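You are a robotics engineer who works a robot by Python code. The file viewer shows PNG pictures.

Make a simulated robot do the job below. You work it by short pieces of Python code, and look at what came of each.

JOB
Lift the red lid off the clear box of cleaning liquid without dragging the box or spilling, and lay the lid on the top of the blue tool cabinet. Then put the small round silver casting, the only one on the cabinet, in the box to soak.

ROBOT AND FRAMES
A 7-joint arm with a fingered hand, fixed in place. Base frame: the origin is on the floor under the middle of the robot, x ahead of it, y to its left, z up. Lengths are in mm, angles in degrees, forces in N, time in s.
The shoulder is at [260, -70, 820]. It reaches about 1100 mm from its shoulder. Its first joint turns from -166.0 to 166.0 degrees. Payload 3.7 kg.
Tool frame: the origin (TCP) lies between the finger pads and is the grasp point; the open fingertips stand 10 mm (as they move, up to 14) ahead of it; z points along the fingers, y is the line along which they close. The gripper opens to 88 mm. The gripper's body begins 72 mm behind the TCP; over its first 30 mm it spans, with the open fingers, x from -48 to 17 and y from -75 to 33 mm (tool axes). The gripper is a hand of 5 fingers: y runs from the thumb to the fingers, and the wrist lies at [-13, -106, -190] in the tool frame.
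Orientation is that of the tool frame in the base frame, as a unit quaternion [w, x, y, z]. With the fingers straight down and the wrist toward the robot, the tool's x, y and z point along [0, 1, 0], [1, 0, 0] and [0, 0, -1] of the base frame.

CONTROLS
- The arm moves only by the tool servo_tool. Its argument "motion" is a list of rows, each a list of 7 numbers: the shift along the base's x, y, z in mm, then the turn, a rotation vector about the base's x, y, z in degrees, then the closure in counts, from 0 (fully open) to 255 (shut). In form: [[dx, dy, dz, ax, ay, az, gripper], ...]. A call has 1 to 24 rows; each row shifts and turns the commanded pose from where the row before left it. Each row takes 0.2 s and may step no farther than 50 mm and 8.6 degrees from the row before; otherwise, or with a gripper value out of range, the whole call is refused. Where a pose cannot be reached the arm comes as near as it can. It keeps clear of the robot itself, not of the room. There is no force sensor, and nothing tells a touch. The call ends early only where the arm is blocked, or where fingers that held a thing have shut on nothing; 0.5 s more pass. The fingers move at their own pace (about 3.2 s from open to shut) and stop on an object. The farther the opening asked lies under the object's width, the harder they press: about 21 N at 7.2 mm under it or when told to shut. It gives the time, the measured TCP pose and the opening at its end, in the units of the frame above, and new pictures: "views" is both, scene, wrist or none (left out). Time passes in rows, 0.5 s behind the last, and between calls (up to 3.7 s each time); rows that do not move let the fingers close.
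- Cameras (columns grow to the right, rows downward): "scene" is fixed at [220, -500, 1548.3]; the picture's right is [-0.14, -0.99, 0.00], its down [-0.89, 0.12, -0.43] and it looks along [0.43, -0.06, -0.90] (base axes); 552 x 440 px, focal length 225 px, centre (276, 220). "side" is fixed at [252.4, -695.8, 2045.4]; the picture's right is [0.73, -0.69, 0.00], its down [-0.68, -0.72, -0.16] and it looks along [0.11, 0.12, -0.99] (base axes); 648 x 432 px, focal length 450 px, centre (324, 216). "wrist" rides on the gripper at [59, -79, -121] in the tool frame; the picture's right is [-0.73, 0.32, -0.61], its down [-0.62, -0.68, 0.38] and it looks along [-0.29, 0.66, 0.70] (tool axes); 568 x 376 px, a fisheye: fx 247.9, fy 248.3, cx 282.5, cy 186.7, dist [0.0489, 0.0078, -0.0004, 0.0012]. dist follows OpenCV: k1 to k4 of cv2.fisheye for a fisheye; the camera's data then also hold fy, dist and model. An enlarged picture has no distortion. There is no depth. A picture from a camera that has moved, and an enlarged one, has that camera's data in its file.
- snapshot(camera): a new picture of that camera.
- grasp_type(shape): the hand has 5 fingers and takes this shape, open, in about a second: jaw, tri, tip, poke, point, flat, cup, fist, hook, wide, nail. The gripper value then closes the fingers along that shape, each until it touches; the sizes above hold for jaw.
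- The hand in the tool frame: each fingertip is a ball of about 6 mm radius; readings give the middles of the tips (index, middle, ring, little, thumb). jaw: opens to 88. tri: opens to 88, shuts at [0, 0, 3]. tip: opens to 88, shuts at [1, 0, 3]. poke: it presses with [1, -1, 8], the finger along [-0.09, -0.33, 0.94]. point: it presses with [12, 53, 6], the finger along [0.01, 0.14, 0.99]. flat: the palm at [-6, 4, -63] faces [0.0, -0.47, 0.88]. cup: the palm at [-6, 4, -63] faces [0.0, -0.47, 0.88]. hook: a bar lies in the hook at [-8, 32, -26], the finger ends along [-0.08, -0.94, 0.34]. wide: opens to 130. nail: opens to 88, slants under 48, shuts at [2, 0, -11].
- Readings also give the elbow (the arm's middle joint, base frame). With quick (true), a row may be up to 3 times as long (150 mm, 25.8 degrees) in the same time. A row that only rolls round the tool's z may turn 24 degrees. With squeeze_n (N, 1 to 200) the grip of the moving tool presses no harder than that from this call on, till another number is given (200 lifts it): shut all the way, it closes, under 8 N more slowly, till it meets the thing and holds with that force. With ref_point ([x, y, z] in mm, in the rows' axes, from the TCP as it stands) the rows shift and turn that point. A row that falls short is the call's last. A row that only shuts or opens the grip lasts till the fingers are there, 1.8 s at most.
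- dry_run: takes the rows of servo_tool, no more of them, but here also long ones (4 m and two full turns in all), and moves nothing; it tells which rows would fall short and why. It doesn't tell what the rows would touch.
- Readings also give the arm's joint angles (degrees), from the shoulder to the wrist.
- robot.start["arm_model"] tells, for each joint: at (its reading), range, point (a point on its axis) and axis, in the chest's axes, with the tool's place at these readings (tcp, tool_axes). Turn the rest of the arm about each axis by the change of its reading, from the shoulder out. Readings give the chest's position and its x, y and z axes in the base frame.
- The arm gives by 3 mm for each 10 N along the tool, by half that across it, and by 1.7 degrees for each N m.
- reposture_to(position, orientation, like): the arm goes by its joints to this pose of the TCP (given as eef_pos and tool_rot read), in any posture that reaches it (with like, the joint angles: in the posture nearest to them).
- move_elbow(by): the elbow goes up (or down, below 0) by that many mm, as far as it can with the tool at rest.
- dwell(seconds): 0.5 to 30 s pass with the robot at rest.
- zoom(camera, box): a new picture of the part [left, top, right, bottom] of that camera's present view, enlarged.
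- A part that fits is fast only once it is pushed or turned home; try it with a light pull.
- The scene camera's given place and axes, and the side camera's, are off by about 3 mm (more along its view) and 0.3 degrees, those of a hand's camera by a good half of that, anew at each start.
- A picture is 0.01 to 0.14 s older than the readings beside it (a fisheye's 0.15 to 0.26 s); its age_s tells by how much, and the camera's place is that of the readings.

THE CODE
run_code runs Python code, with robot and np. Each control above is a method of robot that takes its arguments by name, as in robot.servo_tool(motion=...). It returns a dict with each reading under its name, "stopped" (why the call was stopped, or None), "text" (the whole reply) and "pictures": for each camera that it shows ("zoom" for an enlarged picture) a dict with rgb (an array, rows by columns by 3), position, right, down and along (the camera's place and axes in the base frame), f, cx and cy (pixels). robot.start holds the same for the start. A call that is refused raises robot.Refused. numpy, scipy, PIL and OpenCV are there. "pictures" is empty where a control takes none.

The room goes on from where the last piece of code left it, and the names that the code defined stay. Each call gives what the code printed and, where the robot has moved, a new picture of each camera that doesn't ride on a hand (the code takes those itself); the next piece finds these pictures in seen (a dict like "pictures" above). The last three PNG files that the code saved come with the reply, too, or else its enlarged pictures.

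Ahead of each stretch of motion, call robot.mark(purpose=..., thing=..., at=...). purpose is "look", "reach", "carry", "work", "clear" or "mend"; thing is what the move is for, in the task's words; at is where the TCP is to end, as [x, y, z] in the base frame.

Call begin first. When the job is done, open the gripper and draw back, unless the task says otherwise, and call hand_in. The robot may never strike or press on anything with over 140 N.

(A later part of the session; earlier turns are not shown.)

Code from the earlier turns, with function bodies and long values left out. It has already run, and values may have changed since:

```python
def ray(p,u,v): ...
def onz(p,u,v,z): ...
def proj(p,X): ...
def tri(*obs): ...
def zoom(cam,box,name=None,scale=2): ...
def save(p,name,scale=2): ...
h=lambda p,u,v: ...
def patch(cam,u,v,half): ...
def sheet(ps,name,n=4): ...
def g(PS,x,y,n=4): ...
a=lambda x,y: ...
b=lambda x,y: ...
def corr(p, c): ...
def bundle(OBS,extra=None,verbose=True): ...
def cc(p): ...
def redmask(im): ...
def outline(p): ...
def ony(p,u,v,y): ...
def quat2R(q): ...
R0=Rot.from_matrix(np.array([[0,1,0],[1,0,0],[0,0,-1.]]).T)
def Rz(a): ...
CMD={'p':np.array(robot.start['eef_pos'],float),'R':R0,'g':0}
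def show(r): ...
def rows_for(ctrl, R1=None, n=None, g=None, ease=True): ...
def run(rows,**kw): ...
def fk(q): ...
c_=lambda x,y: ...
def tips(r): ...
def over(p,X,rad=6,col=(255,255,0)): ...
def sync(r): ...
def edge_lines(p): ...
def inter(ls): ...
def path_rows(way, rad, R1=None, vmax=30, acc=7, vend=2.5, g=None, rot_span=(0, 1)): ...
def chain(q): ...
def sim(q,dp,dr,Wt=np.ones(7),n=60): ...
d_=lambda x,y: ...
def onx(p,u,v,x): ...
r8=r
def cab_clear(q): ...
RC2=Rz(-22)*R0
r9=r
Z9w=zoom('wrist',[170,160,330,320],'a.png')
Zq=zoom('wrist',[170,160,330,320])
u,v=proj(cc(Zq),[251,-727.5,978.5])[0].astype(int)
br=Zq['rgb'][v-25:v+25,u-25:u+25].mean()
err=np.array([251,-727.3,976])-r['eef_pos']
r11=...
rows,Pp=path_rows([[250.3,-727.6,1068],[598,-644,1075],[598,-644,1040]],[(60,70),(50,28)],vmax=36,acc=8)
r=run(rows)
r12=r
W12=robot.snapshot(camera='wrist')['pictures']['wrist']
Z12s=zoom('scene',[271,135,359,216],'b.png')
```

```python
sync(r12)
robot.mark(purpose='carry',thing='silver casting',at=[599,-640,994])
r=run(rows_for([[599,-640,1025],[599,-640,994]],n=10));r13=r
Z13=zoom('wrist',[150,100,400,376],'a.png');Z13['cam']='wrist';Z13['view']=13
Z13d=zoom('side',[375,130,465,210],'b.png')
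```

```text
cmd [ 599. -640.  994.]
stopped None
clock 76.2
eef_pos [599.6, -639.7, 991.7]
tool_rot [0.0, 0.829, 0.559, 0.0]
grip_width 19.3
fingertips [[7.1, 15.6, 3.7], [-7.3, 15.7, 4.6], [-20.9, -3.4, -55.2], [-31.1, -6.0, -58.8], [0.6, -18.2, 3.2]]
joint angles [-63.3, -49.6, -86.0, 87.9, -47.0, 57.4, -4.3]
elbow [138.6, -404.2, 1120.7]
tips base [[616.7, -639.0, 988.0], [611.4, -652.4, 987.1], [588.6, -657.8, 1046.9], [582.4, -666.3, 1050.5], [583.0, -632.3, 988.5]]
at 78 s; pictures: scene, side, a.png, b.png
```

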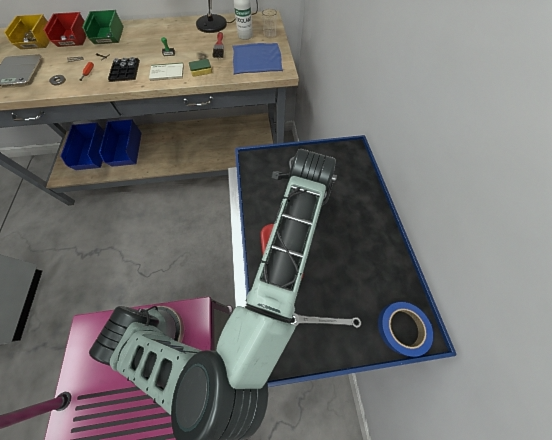

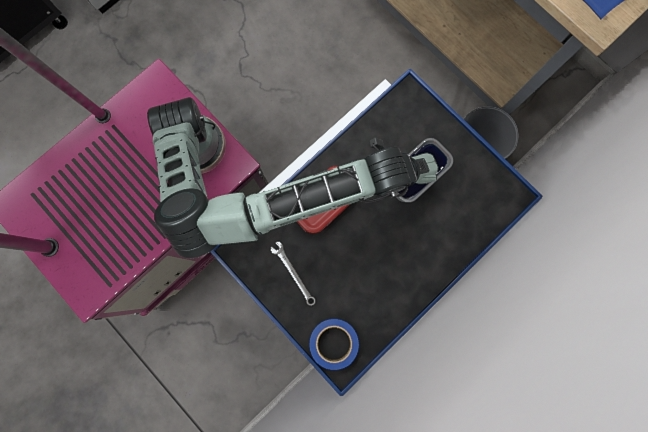

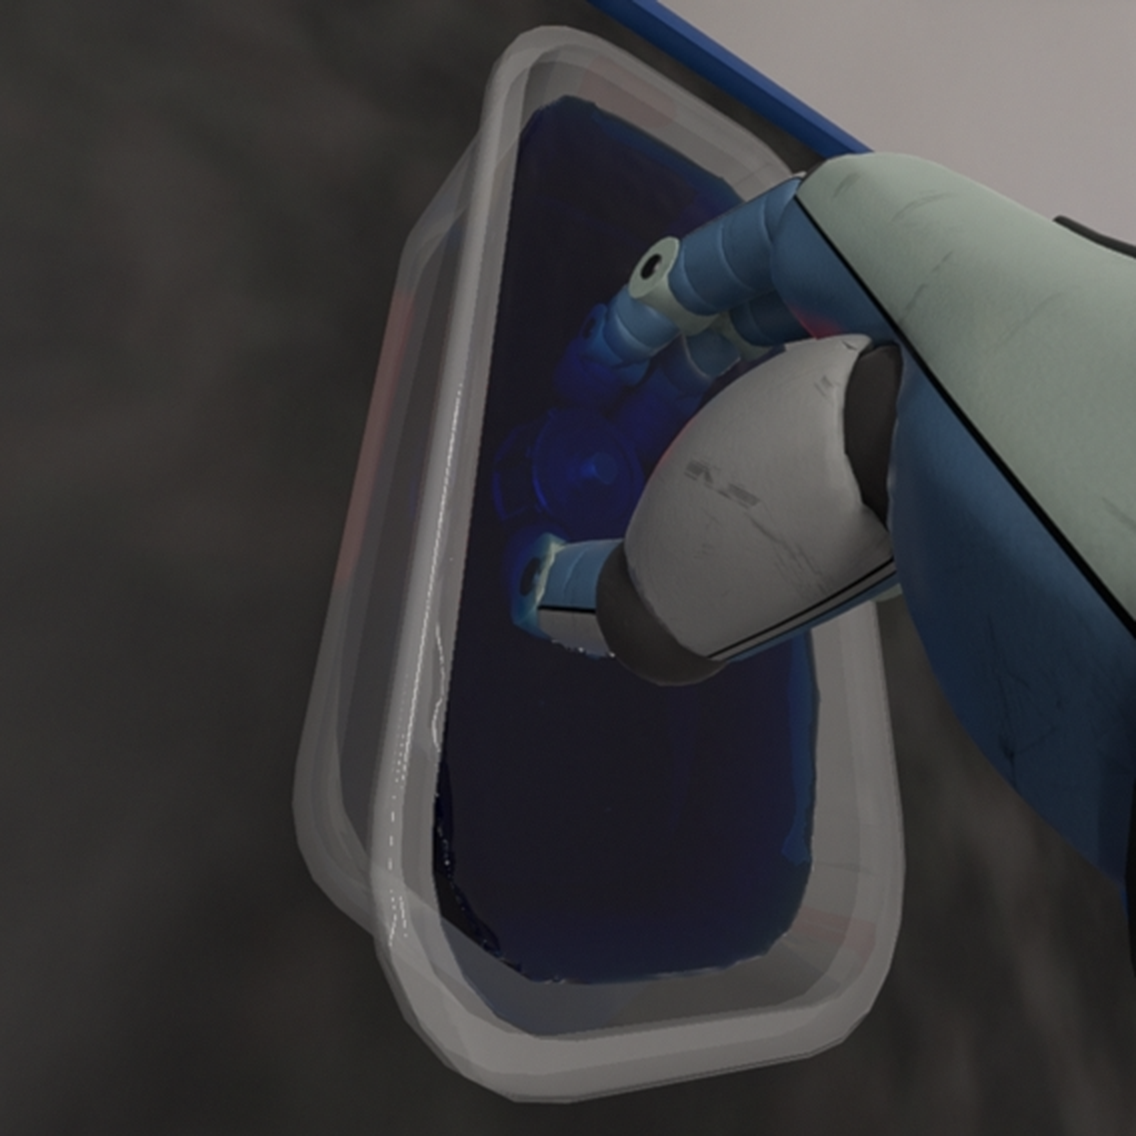

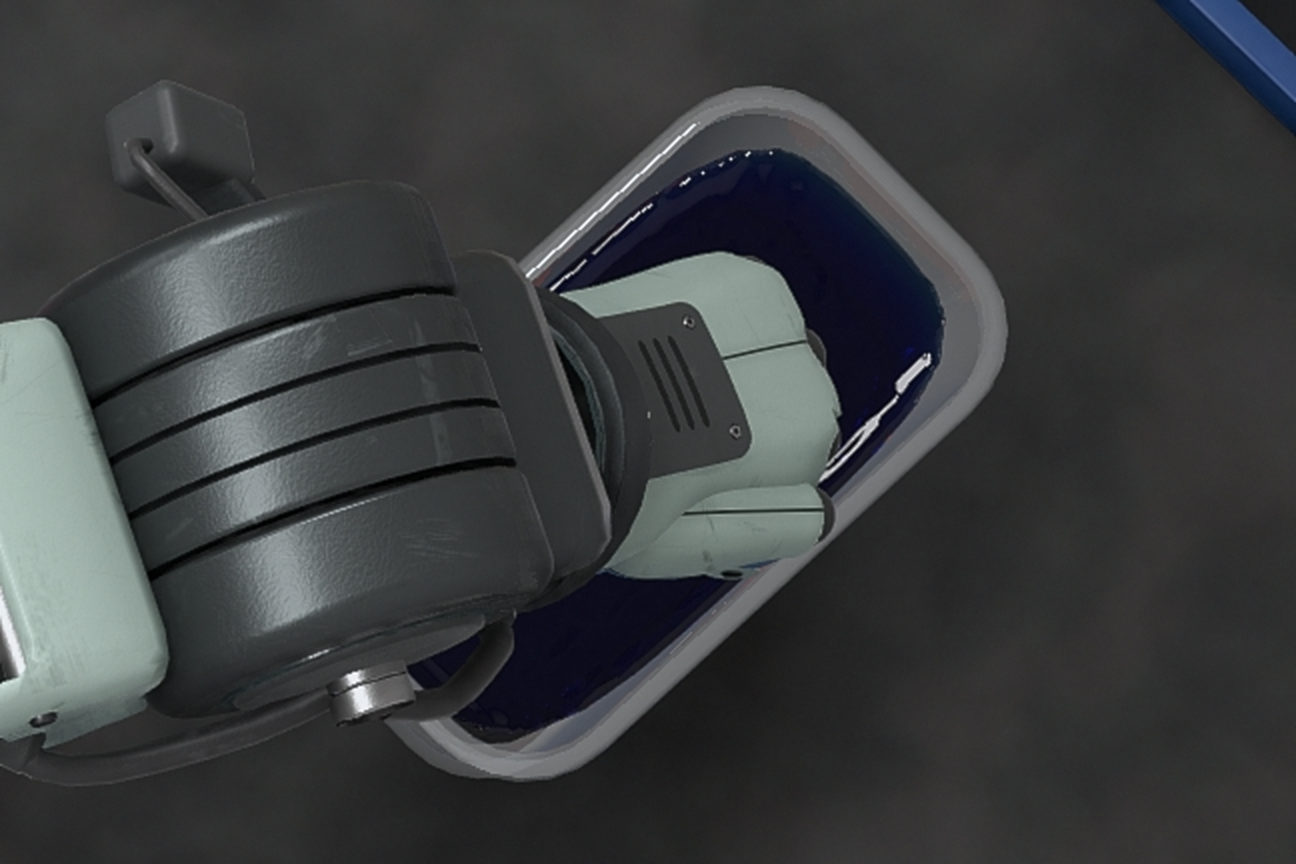

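```python
sync(r13)
robot.mark(purpose='clear',thing='silver casting',at=[599.6,-640,1050])
rows=[[0,0,0,0,0,0,143]]+rows_for([[599.6,-640,1050]],n=9,g=143)
r=run(rows);r14=r
Z14=zoom('wrist',[150,100,400,376],'a.png');Z14['cam']='wrist';Z14['view']=14
o=dict(Z14);o['rgb']=(255*np.clip(Z14['rgb']/110.,0,1)).astype(np.uint8);save(over(o,[[599,-640,975]],22),'b.png')
```

```text
cmd [ 599.6 -640.  1050. ]
stopped None
clock 81.4
eef_pos [597.8, -640.8, 1051.0]
tool_rot [-0.001, 0.829, 0.559, 0.0]
grip_width 38.7
fingertips [[7.7, 26.1, 4.4], [-7.1, 24.9, 3.5], [-21.1, -5.8, -46.0], [-30.8, -6.3, -51.5], [0.4, -26.8, 1.4]]
joint angles [-64.9, -47.3, -84.1, 80.9, -44.1, 63.6, -6.4]
elbow [153.3, -393.5, 1141.7]
tips base [[624.9, -643.4, 1046.6], [618.2, -656.7, 1047.5], [584.6, -658.3, 1097.0], [580.5, -667.1, 1102.5], [573.1, -630.4, 1049.6]]
at 82 s; pictures: scene, side, a.png, b.png
```

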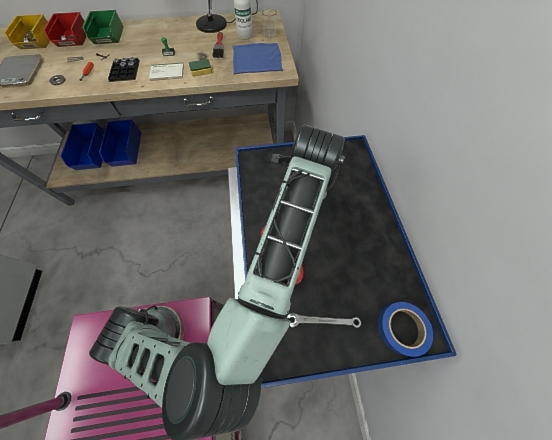

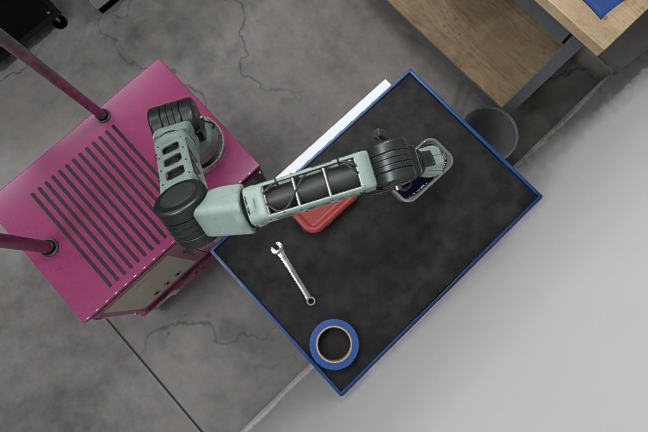

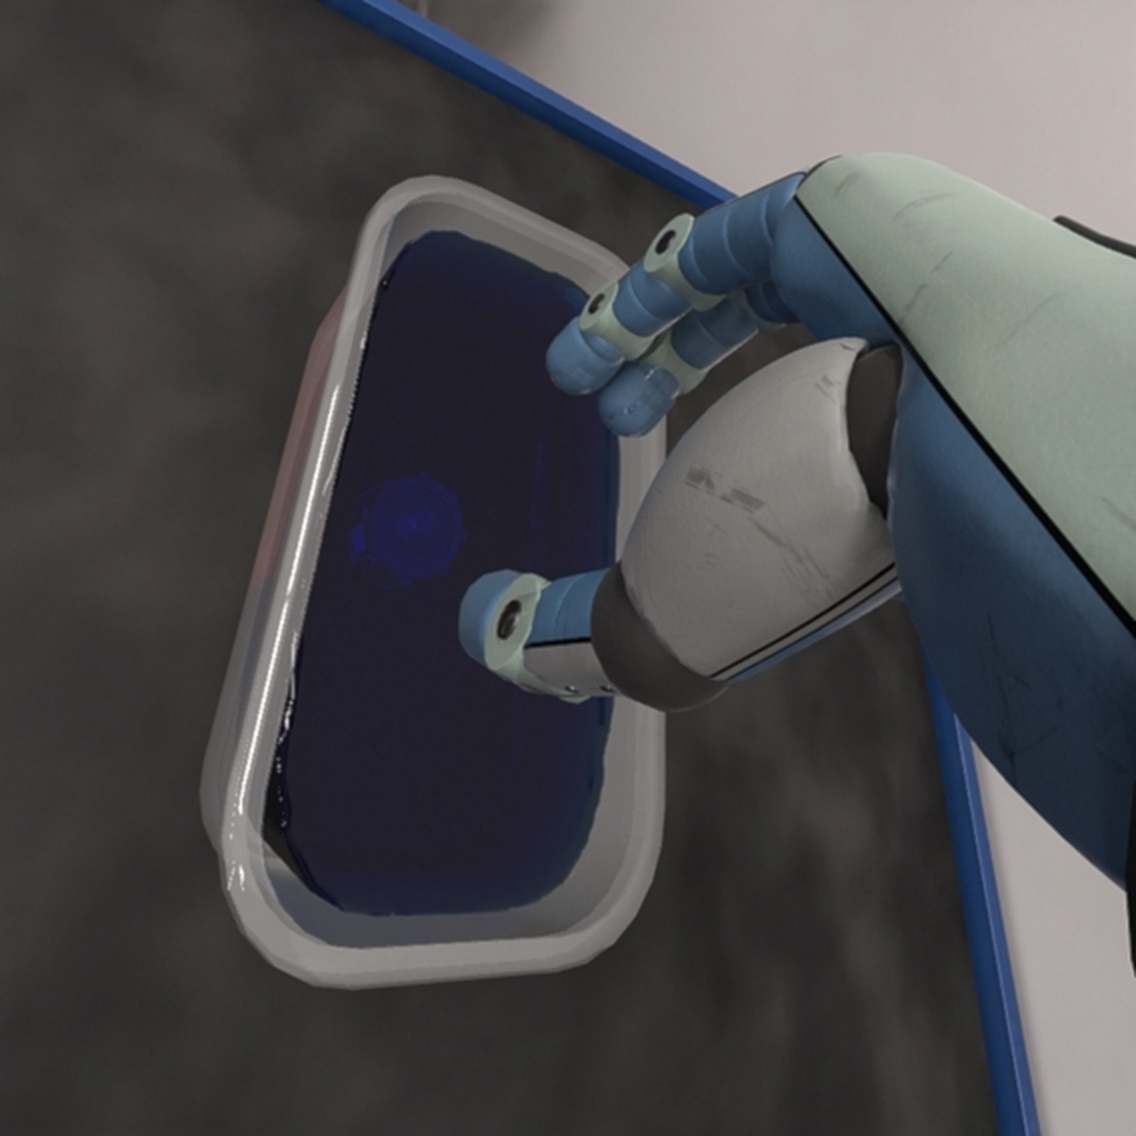

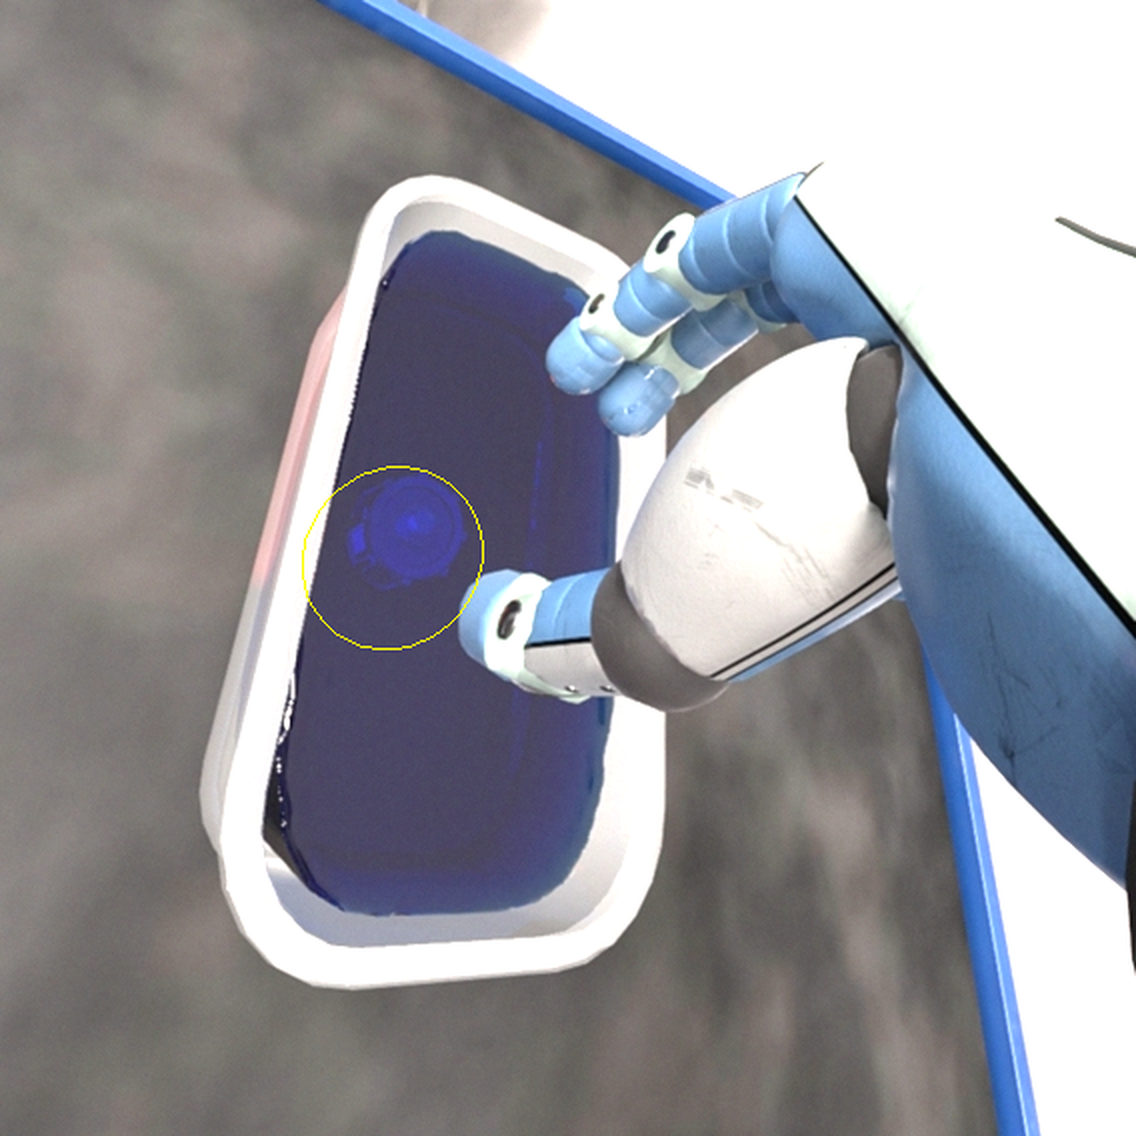

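```python
sync(r14)
tgt=np.array([575,-520,1170.])
q=sim(r14['joint angles'],tgt-CMD['p'],[0,0,0]);print(q.round(),chain(q)[0].round(),cab_clear(q))
assert min(cab_clear(q))>130
robot.mark(purpose='clear',thing='clear box of cleaning liquid',at=tgt.tolist())
r=run(rows_for([[598,-641,1140],tgt],n=10,g=0));r15=r
Fs=zoom('scene',[215,125,475,400],'a.png',2)
Fd=zoom('side',[195,55,555,410],'b.png',2)
Fb=zoom('side',[375,130,465,210],'c.png')
```

```text
[-54. -38. -69.  83. -36.  71.  -1.] [[ 260.  -70.  660.]
 [ 260.  -69.  820.]
 [ 210. -139.  931.]
 [ 132. -314. 1198.]
 [ 227. -383. 1272.]
 [ 472. -489. 1361.]
 [ 511. -505. 1305.]] [228, 259]
cmd [ 575. -520. 1170.]
stopped None
clock 85.3
eef_pos [575.2, -520.5, 1168.3]
tool_rot [0.001, 0.83, 0.558, 0.0]
grip_width 81.1
fingertips [[6.5, 47.7, 2.8], [-6.9, 50.5, 2.9], [-21.1, -5.8, -46.0], [-30.8, -6.3, -51.5], [-0.6, -49.3, 0.9]]
joint angles [-54.2, -37.7, -69.2, 82.9, -36.1, 71.2, -1.4]
elbow [132.7, -314.7, 1196.5]
tips base [[621.8, -532.5, 1165.6], [619.4, -546.0, 1165.5], [561.8, -537.8, 1214.3], [557.7, -546.6, 1219.8], [529.3, -502.4, 1167.3]]
at 88 s; pictures: scene, side, a.png, b.png, c.png
```

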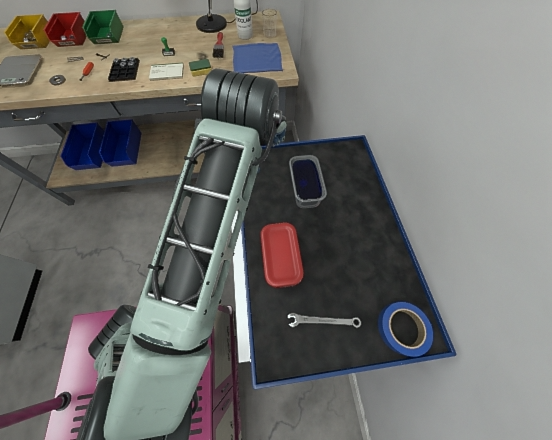

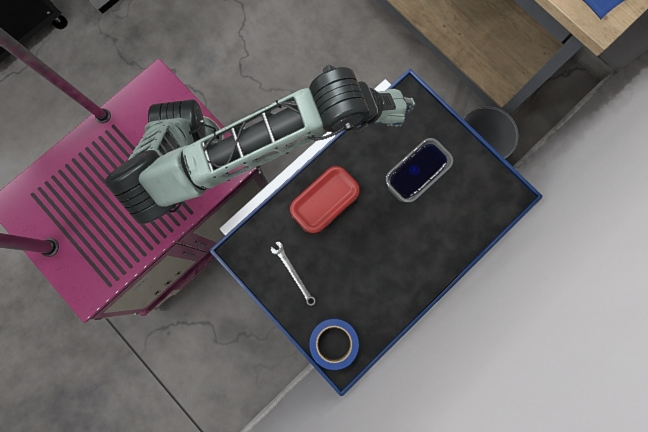

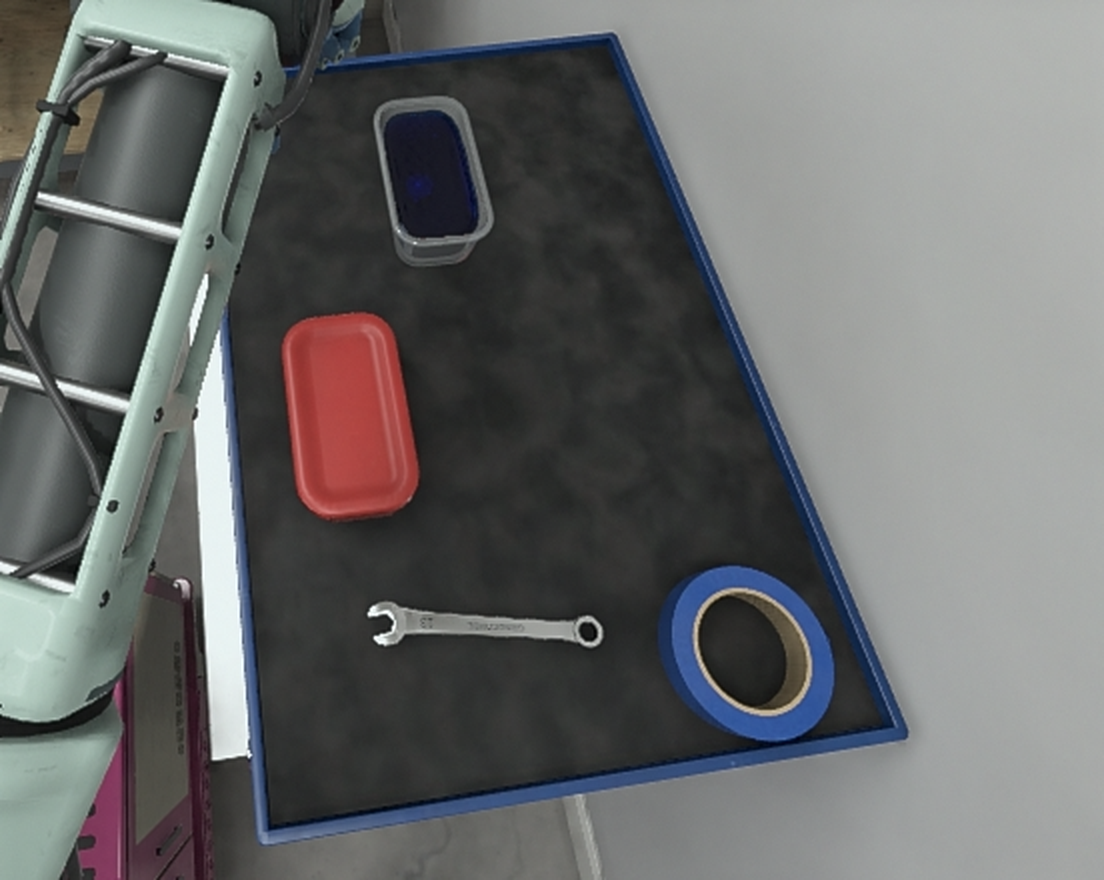

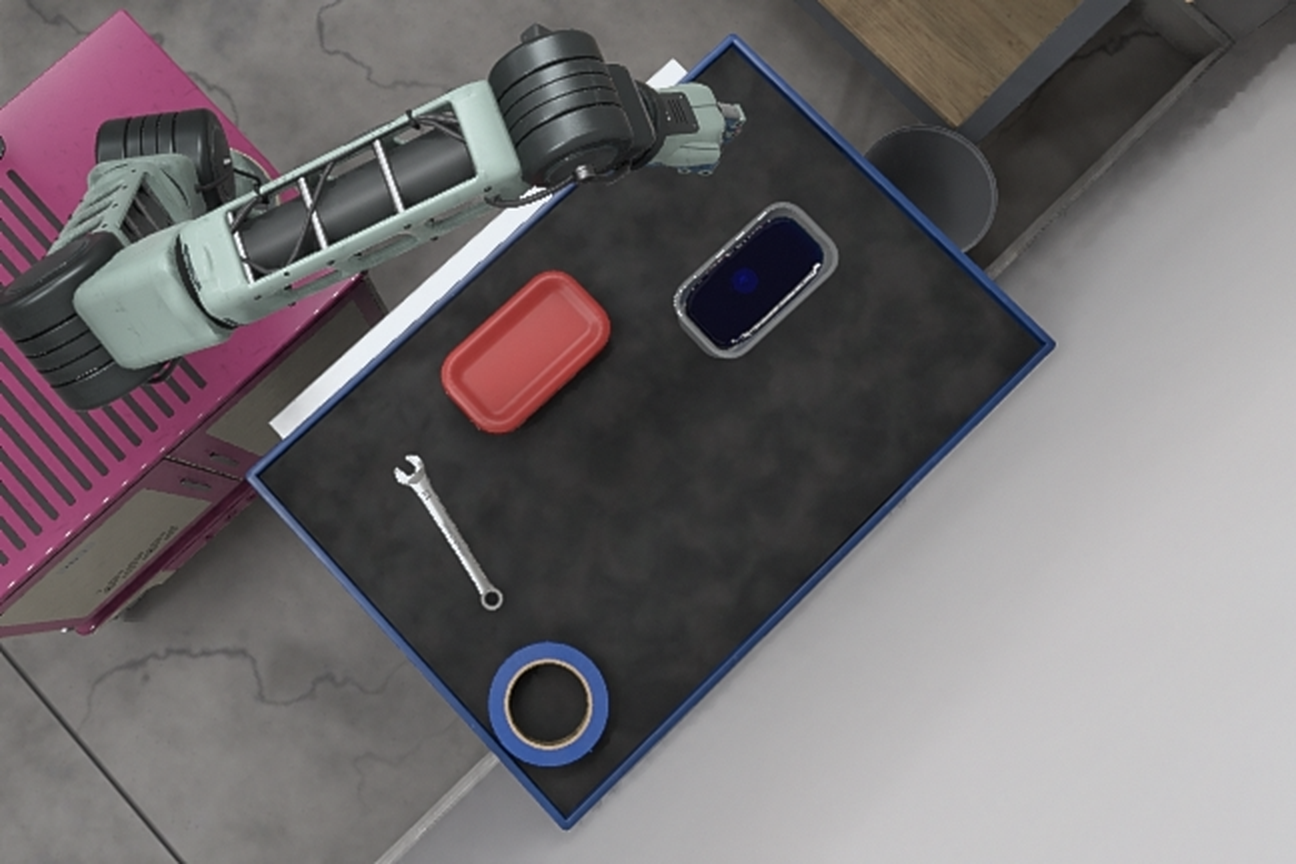

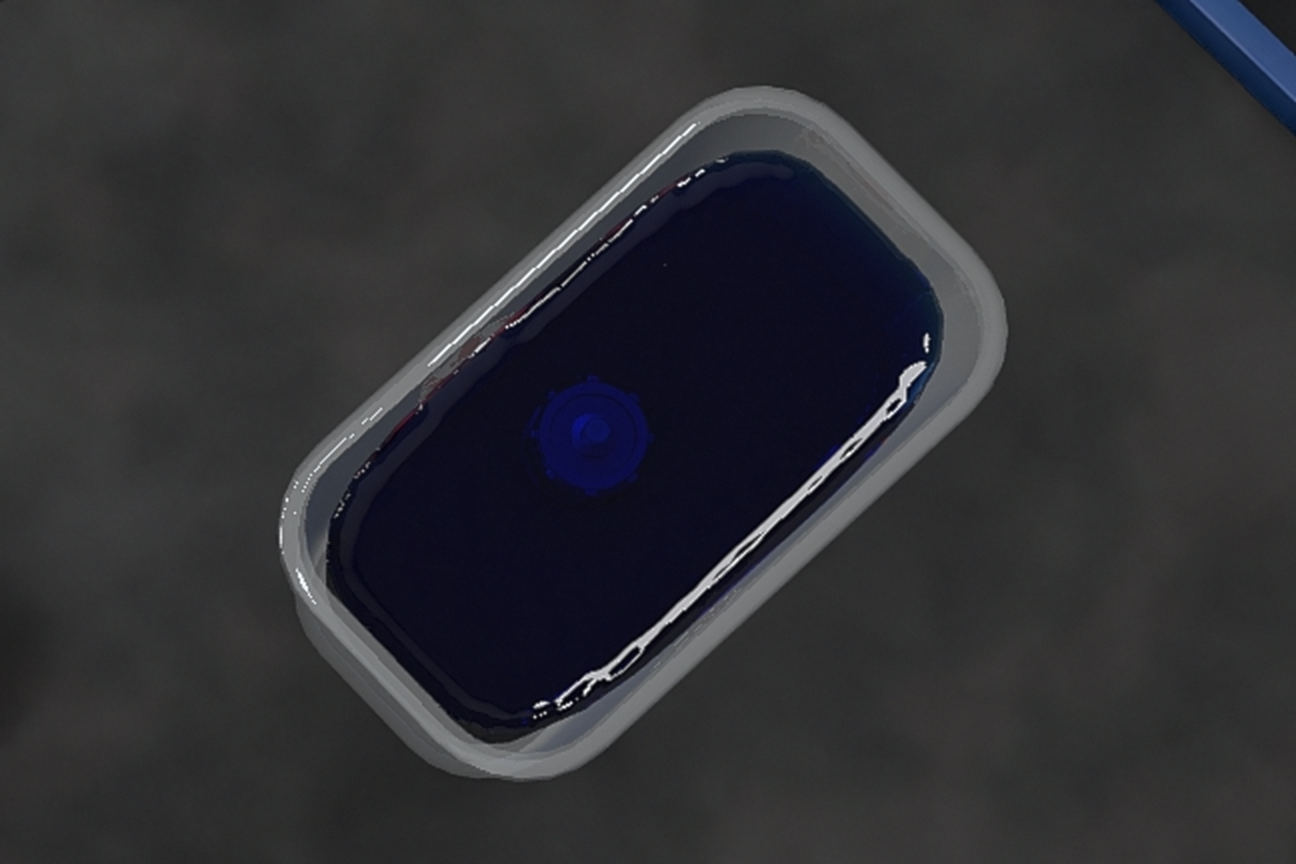

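Request:
hand_in()

```text
Handed in.
```

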